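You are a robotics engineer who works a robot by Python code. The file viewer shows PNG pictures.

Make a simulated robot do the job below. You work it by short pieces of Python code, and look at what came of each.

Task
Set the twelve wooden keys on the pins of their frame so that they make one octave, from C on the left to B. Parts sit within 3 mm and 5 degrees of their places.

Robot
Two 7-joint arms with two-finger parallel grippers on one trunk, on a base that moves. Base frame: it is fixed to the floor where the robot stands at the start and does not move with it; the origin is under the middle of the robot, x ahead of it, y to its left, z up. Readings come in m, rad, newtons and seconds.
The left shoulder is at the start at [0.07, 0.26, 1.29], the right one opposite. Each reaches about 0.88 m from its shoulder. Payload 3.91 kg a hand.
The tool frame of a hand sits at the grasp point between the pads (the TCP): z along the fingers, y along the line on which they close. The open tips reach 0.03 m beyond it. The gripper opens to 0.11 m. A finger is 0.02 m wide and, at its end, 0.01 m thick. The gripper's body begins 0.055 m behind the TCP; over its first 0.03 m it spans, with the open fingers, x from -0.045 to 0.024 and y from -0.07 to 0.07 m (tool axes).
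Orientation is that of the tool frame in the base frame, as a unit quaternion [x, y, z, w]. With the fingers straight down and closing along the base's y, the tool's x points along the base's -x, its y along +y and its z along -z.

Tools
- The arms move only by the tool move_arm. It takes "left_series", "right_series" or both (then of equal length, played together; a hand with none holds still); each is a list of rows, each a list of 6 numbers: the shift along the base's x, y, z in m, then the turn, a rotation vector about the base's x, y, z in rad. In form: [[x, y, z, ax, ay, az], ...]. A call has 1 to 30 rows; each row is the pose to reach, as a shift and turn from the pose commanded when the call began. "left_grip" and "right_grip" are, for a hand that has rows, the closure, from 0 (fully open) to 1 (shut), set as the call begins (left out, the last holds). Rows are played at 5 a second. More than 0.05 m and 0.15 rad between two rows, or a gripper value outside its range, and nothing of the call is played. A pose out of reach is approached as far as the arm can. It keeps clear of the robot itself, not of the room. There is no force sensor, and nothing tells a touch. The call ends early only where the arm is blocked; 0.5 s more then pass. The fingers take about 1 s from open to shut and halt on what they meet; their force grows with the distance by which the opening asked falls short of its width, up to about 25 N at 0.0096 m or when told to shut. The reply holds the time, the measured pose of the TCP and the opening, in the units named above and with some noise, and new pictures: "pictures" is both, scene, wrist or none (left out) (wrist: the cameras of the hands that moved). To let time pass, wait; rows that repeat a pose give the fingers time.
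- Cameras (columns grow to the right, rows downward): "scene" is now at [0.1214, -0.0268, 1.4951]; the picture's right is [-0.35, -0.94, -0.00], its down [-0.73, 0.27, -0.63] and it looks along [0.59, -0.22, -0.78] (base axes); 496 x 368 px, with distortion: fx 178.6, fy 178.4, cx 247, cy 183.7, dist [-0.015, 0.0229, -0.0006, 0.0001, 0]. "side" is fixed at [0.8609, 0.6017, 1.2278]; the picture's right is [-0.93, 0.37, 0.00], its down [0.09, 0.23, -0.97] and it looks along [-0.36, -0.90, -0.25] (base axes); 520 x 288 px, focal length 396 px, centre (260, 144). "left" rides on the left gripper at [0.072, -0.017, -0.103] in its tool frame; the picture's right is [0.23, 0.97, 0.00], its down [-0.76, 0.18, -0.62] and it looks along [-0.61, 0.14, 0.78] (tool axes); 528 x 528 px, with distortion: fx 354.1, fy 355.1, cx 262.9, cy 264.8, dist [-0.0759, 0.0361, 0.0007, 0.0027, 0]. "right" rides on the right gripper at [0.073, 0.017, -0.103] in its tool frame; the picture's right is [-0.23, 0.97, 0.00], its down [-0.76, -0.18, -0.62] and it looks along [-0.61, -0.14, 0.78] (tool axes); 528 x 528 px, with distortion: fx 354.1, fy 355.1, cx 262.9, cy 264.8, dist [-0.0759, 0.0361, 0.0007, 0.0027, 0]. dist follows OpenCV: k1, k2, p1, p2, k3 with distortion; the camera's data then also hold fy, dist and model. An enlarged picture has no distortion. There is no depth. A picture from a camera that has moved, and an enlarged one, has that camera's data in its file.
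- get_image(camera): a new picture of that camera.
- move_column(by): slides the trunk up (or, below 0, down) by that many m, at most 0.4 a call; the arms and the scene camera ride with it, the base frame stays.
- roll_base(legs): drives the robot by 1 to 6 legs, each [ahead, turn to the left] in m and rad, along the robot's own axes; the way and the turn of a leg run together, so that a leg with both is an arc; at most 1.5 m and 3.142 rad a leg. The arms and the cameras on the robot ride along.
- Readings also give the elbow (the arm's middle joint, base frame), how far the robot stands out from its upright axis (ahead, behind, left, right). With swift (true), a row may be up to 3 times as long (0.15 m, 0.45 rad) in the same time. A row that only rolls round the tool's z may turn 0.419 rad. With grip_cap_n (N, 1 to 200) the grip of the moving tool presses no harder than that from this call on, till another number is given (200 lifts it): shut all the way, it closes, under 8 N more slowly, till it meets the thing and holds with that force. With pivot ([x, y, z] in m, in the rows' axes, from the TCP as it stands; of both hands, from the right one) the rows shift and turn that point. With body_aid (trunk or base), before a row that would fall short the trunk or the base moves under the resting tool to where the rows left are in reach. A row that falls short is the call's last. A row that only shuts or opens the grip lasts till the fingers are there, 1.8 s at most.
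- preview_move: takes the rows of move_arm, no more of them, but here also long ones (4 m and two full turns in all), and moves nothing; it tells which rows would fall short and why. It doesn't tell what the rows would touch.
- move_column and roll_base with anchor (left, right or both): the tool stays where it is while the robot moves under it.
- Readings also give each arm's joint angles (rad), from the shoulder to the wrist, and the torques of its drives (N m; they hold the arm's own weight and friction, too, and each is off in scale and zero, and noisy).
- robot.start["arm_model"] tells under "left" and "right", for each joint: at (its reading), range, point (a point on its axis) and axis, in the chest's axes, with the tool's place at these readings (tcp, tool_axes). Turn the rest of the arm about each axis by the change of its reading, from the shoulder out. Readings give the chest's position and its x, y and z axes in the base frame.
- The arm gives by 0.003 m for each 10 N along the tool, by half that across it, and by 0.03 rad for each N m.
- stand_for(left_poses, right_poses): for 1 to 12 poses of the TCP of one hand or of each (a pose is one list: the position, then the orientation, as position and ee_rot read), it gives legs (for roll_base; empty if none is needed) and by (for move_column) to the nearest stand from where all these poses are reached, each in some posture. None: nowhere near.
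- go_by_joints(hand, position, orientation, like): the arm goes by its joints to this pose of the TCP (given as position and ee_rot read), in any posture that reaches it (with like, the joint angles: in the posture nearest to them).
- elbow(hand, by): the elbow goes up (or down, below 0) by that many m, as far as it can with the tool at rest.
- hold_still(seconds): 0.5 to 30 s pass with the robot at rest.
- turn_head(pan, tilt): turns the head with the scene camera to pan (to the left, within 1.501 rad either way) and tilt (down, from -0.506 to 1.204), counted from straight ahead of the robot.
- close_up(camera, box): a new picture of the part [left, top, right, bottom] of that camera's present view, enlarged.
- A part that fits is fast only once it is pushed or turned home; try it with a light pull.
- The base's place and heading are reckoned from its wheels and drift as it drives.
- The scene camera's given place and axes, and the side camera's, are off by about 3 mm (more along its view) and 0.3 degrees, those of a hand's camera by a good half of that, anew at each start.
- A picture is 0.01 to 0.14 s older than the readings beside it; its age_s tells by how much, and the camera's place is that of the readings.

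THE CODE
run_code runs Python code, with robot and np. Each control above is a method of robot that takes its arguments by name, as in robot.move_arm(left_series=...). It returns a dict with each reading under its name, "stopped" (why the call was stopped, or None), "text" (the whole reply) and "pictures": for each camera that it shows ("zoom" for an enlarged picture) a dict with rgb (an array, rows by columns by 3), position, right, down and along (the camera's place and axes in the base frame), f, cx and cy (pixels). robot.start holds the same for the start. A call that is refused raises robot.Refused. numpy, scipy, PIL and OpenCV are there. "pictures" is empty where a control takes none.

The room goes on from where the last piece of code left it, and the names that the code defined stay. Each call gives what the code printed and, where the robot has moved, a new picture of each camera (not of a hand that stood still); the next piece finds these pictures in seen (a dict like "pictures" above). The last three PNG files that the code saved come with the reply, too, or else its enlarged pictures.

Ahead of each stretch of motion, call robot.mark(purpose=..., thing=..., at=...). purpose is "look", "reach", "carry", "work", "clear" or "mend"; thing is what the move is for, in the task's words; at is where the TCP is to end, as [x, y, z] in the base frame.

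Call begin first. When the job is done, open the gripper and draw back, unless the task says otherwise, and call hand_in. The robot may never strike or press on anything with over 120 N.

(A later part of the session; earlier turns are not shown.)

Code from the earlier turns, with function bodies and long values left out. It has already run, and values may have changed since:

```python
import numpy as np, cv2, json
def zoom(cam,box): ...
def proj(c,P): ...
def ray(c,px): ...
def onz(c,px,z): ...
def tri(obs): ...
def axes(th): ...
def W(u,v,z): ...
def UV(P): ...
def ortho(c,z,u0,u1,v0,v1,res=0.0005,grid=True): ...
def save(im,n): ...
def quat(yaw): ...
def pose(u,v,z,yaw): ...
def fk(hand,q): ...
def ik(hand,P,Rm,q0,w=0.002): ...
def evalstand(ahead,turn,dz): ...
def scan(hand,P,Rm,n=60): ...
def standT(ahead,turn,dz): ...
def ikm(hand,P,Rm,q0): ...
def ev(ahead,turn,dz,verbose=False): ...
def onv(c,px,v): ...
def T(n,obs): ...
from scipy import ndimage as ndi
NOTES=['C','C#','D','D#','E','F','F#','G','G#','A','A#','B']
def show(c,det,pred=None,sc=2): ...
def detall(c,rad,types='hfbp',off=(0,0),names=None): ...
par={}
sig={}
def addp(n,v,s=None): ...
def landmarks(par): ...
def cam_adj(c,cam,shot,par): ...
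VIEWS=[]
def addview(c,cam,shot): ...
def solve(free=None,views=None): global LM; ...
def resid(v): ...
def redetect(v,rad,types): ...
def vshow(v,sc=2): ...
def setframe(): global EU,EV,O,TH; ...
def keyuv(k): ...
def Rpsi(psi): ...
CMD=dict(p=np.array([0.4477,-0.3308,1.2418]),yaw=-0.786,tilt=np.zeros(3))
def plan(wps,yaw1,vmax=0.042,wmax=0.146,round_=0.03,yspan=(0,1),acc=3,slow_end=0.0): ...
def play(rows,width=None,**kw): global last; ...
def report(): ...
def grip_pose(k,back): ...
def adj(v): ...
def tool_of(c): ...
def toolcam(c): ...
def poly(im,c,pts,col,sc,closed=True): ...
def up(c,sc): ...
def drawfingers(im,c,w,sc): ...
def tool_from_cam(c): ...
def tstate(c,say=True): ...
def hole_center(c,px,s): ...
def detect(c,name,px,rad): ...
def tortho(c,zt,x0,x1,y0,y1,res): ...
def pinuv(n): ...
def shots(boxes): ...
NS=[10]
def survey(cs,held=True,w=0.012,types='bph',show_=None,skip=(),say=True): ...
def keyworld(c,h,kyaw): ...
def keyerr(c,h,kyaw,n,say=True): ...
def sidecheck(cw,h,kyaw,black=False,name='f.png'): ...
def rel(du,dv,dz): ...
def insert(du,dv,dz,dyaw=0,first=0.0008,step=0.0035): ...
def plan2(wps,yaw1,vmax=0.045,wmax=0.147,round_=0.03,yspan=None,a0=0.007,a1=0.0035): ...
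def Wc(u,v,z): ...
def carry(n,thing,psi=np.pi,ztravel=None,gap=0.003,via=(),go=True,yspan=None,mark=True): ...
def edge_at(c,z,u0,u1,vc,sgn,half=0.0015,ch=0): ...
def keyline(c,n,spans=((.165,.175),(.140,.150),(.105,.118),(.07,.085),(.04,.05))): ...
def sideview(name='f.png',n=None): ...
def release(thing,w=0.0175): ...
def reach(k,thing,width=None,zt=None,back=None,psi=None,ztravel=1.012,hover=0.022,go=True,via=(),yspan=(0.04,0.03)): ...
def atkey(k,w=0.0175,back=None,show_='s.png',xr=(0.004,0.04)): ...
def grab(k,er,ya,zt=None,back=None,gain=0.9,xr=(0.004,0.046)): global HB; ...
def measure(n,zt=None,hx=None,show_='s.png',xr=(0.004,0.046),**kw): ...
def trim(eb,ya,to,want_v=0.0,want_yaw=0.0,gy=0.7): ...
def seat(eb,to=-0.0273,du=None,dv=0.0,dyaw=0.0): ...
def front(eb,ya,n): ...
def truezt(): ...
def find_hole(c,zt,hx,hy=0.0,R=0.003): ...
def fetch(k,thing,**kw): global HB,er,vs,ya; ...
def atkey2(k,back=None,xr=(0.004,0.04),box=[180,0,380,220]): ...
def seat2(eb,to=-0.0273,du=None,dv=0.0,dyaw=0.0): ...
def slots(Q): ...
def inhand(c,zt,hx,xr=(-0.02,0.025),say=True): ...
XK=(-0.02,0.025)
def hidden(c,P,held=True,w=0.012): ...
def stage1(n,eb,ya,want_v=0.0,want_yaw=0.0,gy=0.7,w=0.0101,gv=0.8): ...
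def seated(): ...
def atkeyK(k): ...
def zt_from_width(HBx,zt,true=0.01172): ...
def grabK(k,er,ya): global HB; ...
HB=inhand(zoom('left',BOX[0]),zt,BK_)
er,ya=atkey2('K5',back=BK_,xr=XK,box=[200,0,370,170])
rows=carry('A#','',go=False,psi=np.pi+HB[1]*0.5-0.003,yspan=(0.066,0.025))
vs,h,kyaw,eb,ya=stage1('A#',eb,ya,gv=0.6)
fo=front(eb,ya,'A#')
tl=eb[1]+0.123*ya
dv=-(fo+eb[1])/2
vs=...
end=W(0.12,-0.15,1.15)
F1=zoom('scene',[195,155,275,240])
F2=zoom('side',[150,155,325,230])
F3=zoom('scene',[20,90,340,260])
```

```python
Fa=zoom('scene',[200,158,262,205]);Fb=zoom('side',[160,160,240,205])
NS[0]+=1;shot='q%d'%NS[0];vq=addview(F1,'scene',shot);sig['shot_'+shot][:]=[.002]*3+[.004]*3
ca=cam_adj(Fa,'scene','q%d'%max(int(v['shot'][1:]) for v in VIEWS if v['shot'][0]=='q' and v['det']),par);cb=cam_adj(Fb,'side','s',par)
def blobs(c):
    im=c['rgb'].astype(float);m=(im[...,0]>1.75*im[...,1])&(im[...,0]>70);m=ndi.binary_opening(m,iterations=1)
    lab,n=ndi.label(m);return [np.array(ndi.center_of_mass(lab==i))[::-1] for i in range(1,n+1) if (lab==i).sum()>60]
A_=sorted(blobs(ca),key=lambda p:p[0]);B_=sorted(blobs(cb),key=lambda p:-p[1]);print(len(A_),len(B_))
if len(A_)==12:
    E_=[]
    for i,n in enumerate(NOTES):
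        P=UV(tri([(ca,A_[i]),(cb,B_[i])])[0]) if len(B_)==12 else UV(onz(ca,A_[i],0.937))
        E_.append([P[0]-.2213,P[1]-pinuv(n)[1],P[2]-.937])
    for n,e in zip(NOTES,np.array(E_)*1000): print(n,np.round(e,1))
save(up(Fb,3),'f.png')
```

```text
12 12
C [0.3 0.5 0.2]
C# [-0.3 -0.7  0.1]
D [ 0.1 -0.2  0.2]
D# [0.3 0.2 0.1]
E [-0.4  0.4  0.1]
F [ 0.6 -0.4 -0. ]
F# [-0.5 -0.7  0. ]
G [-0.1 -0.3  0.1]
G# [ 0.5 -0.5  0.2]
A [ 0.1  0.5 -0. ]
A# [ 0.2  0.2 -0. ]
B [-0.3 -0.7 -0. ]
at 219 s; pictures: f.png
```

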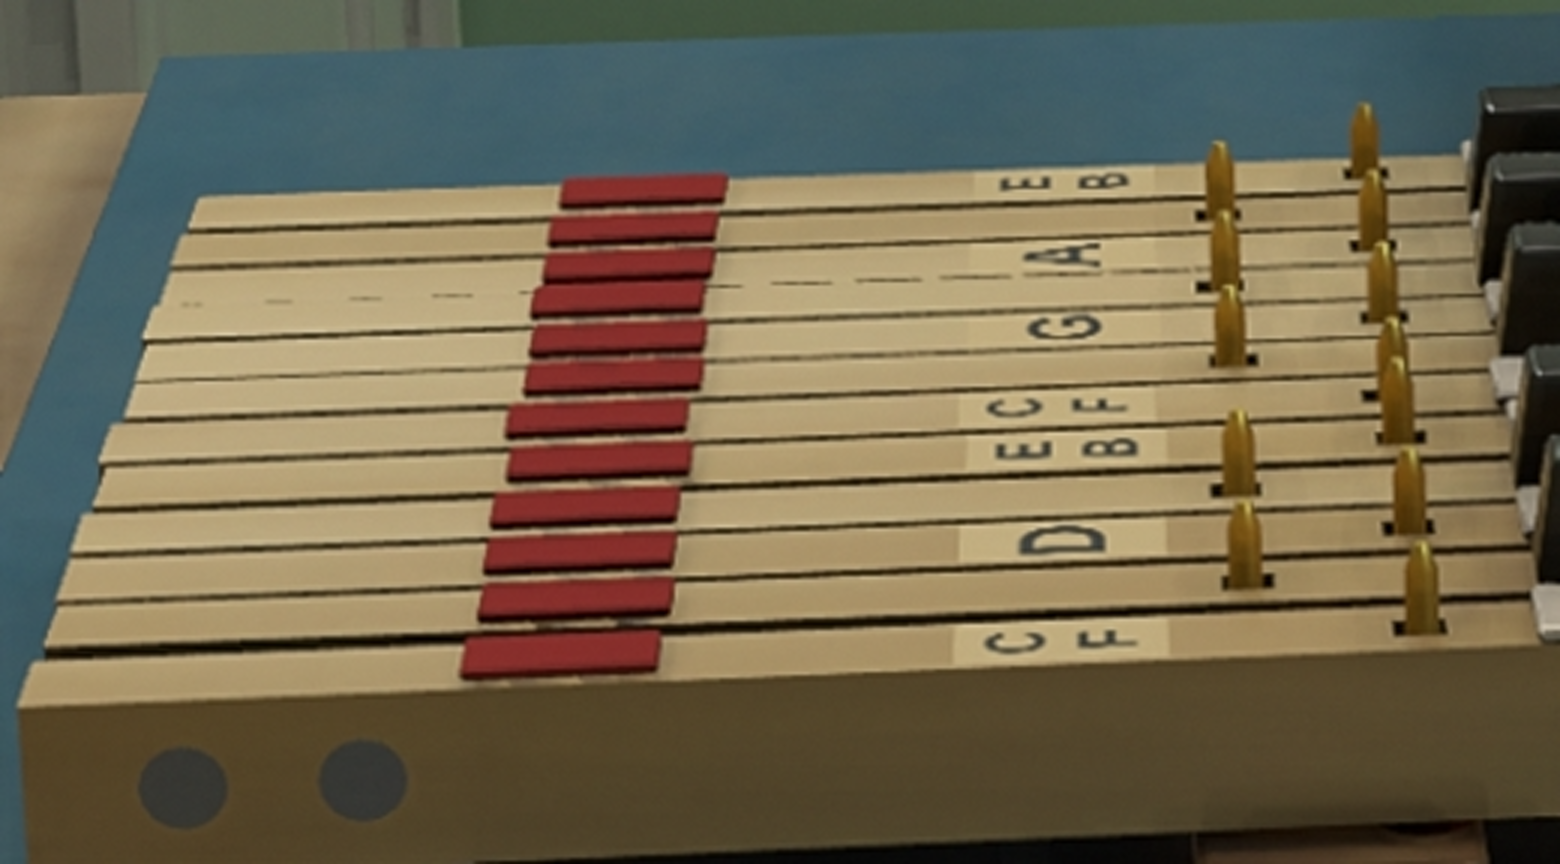

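Request:
hand_in()

```text
Handed in.
```

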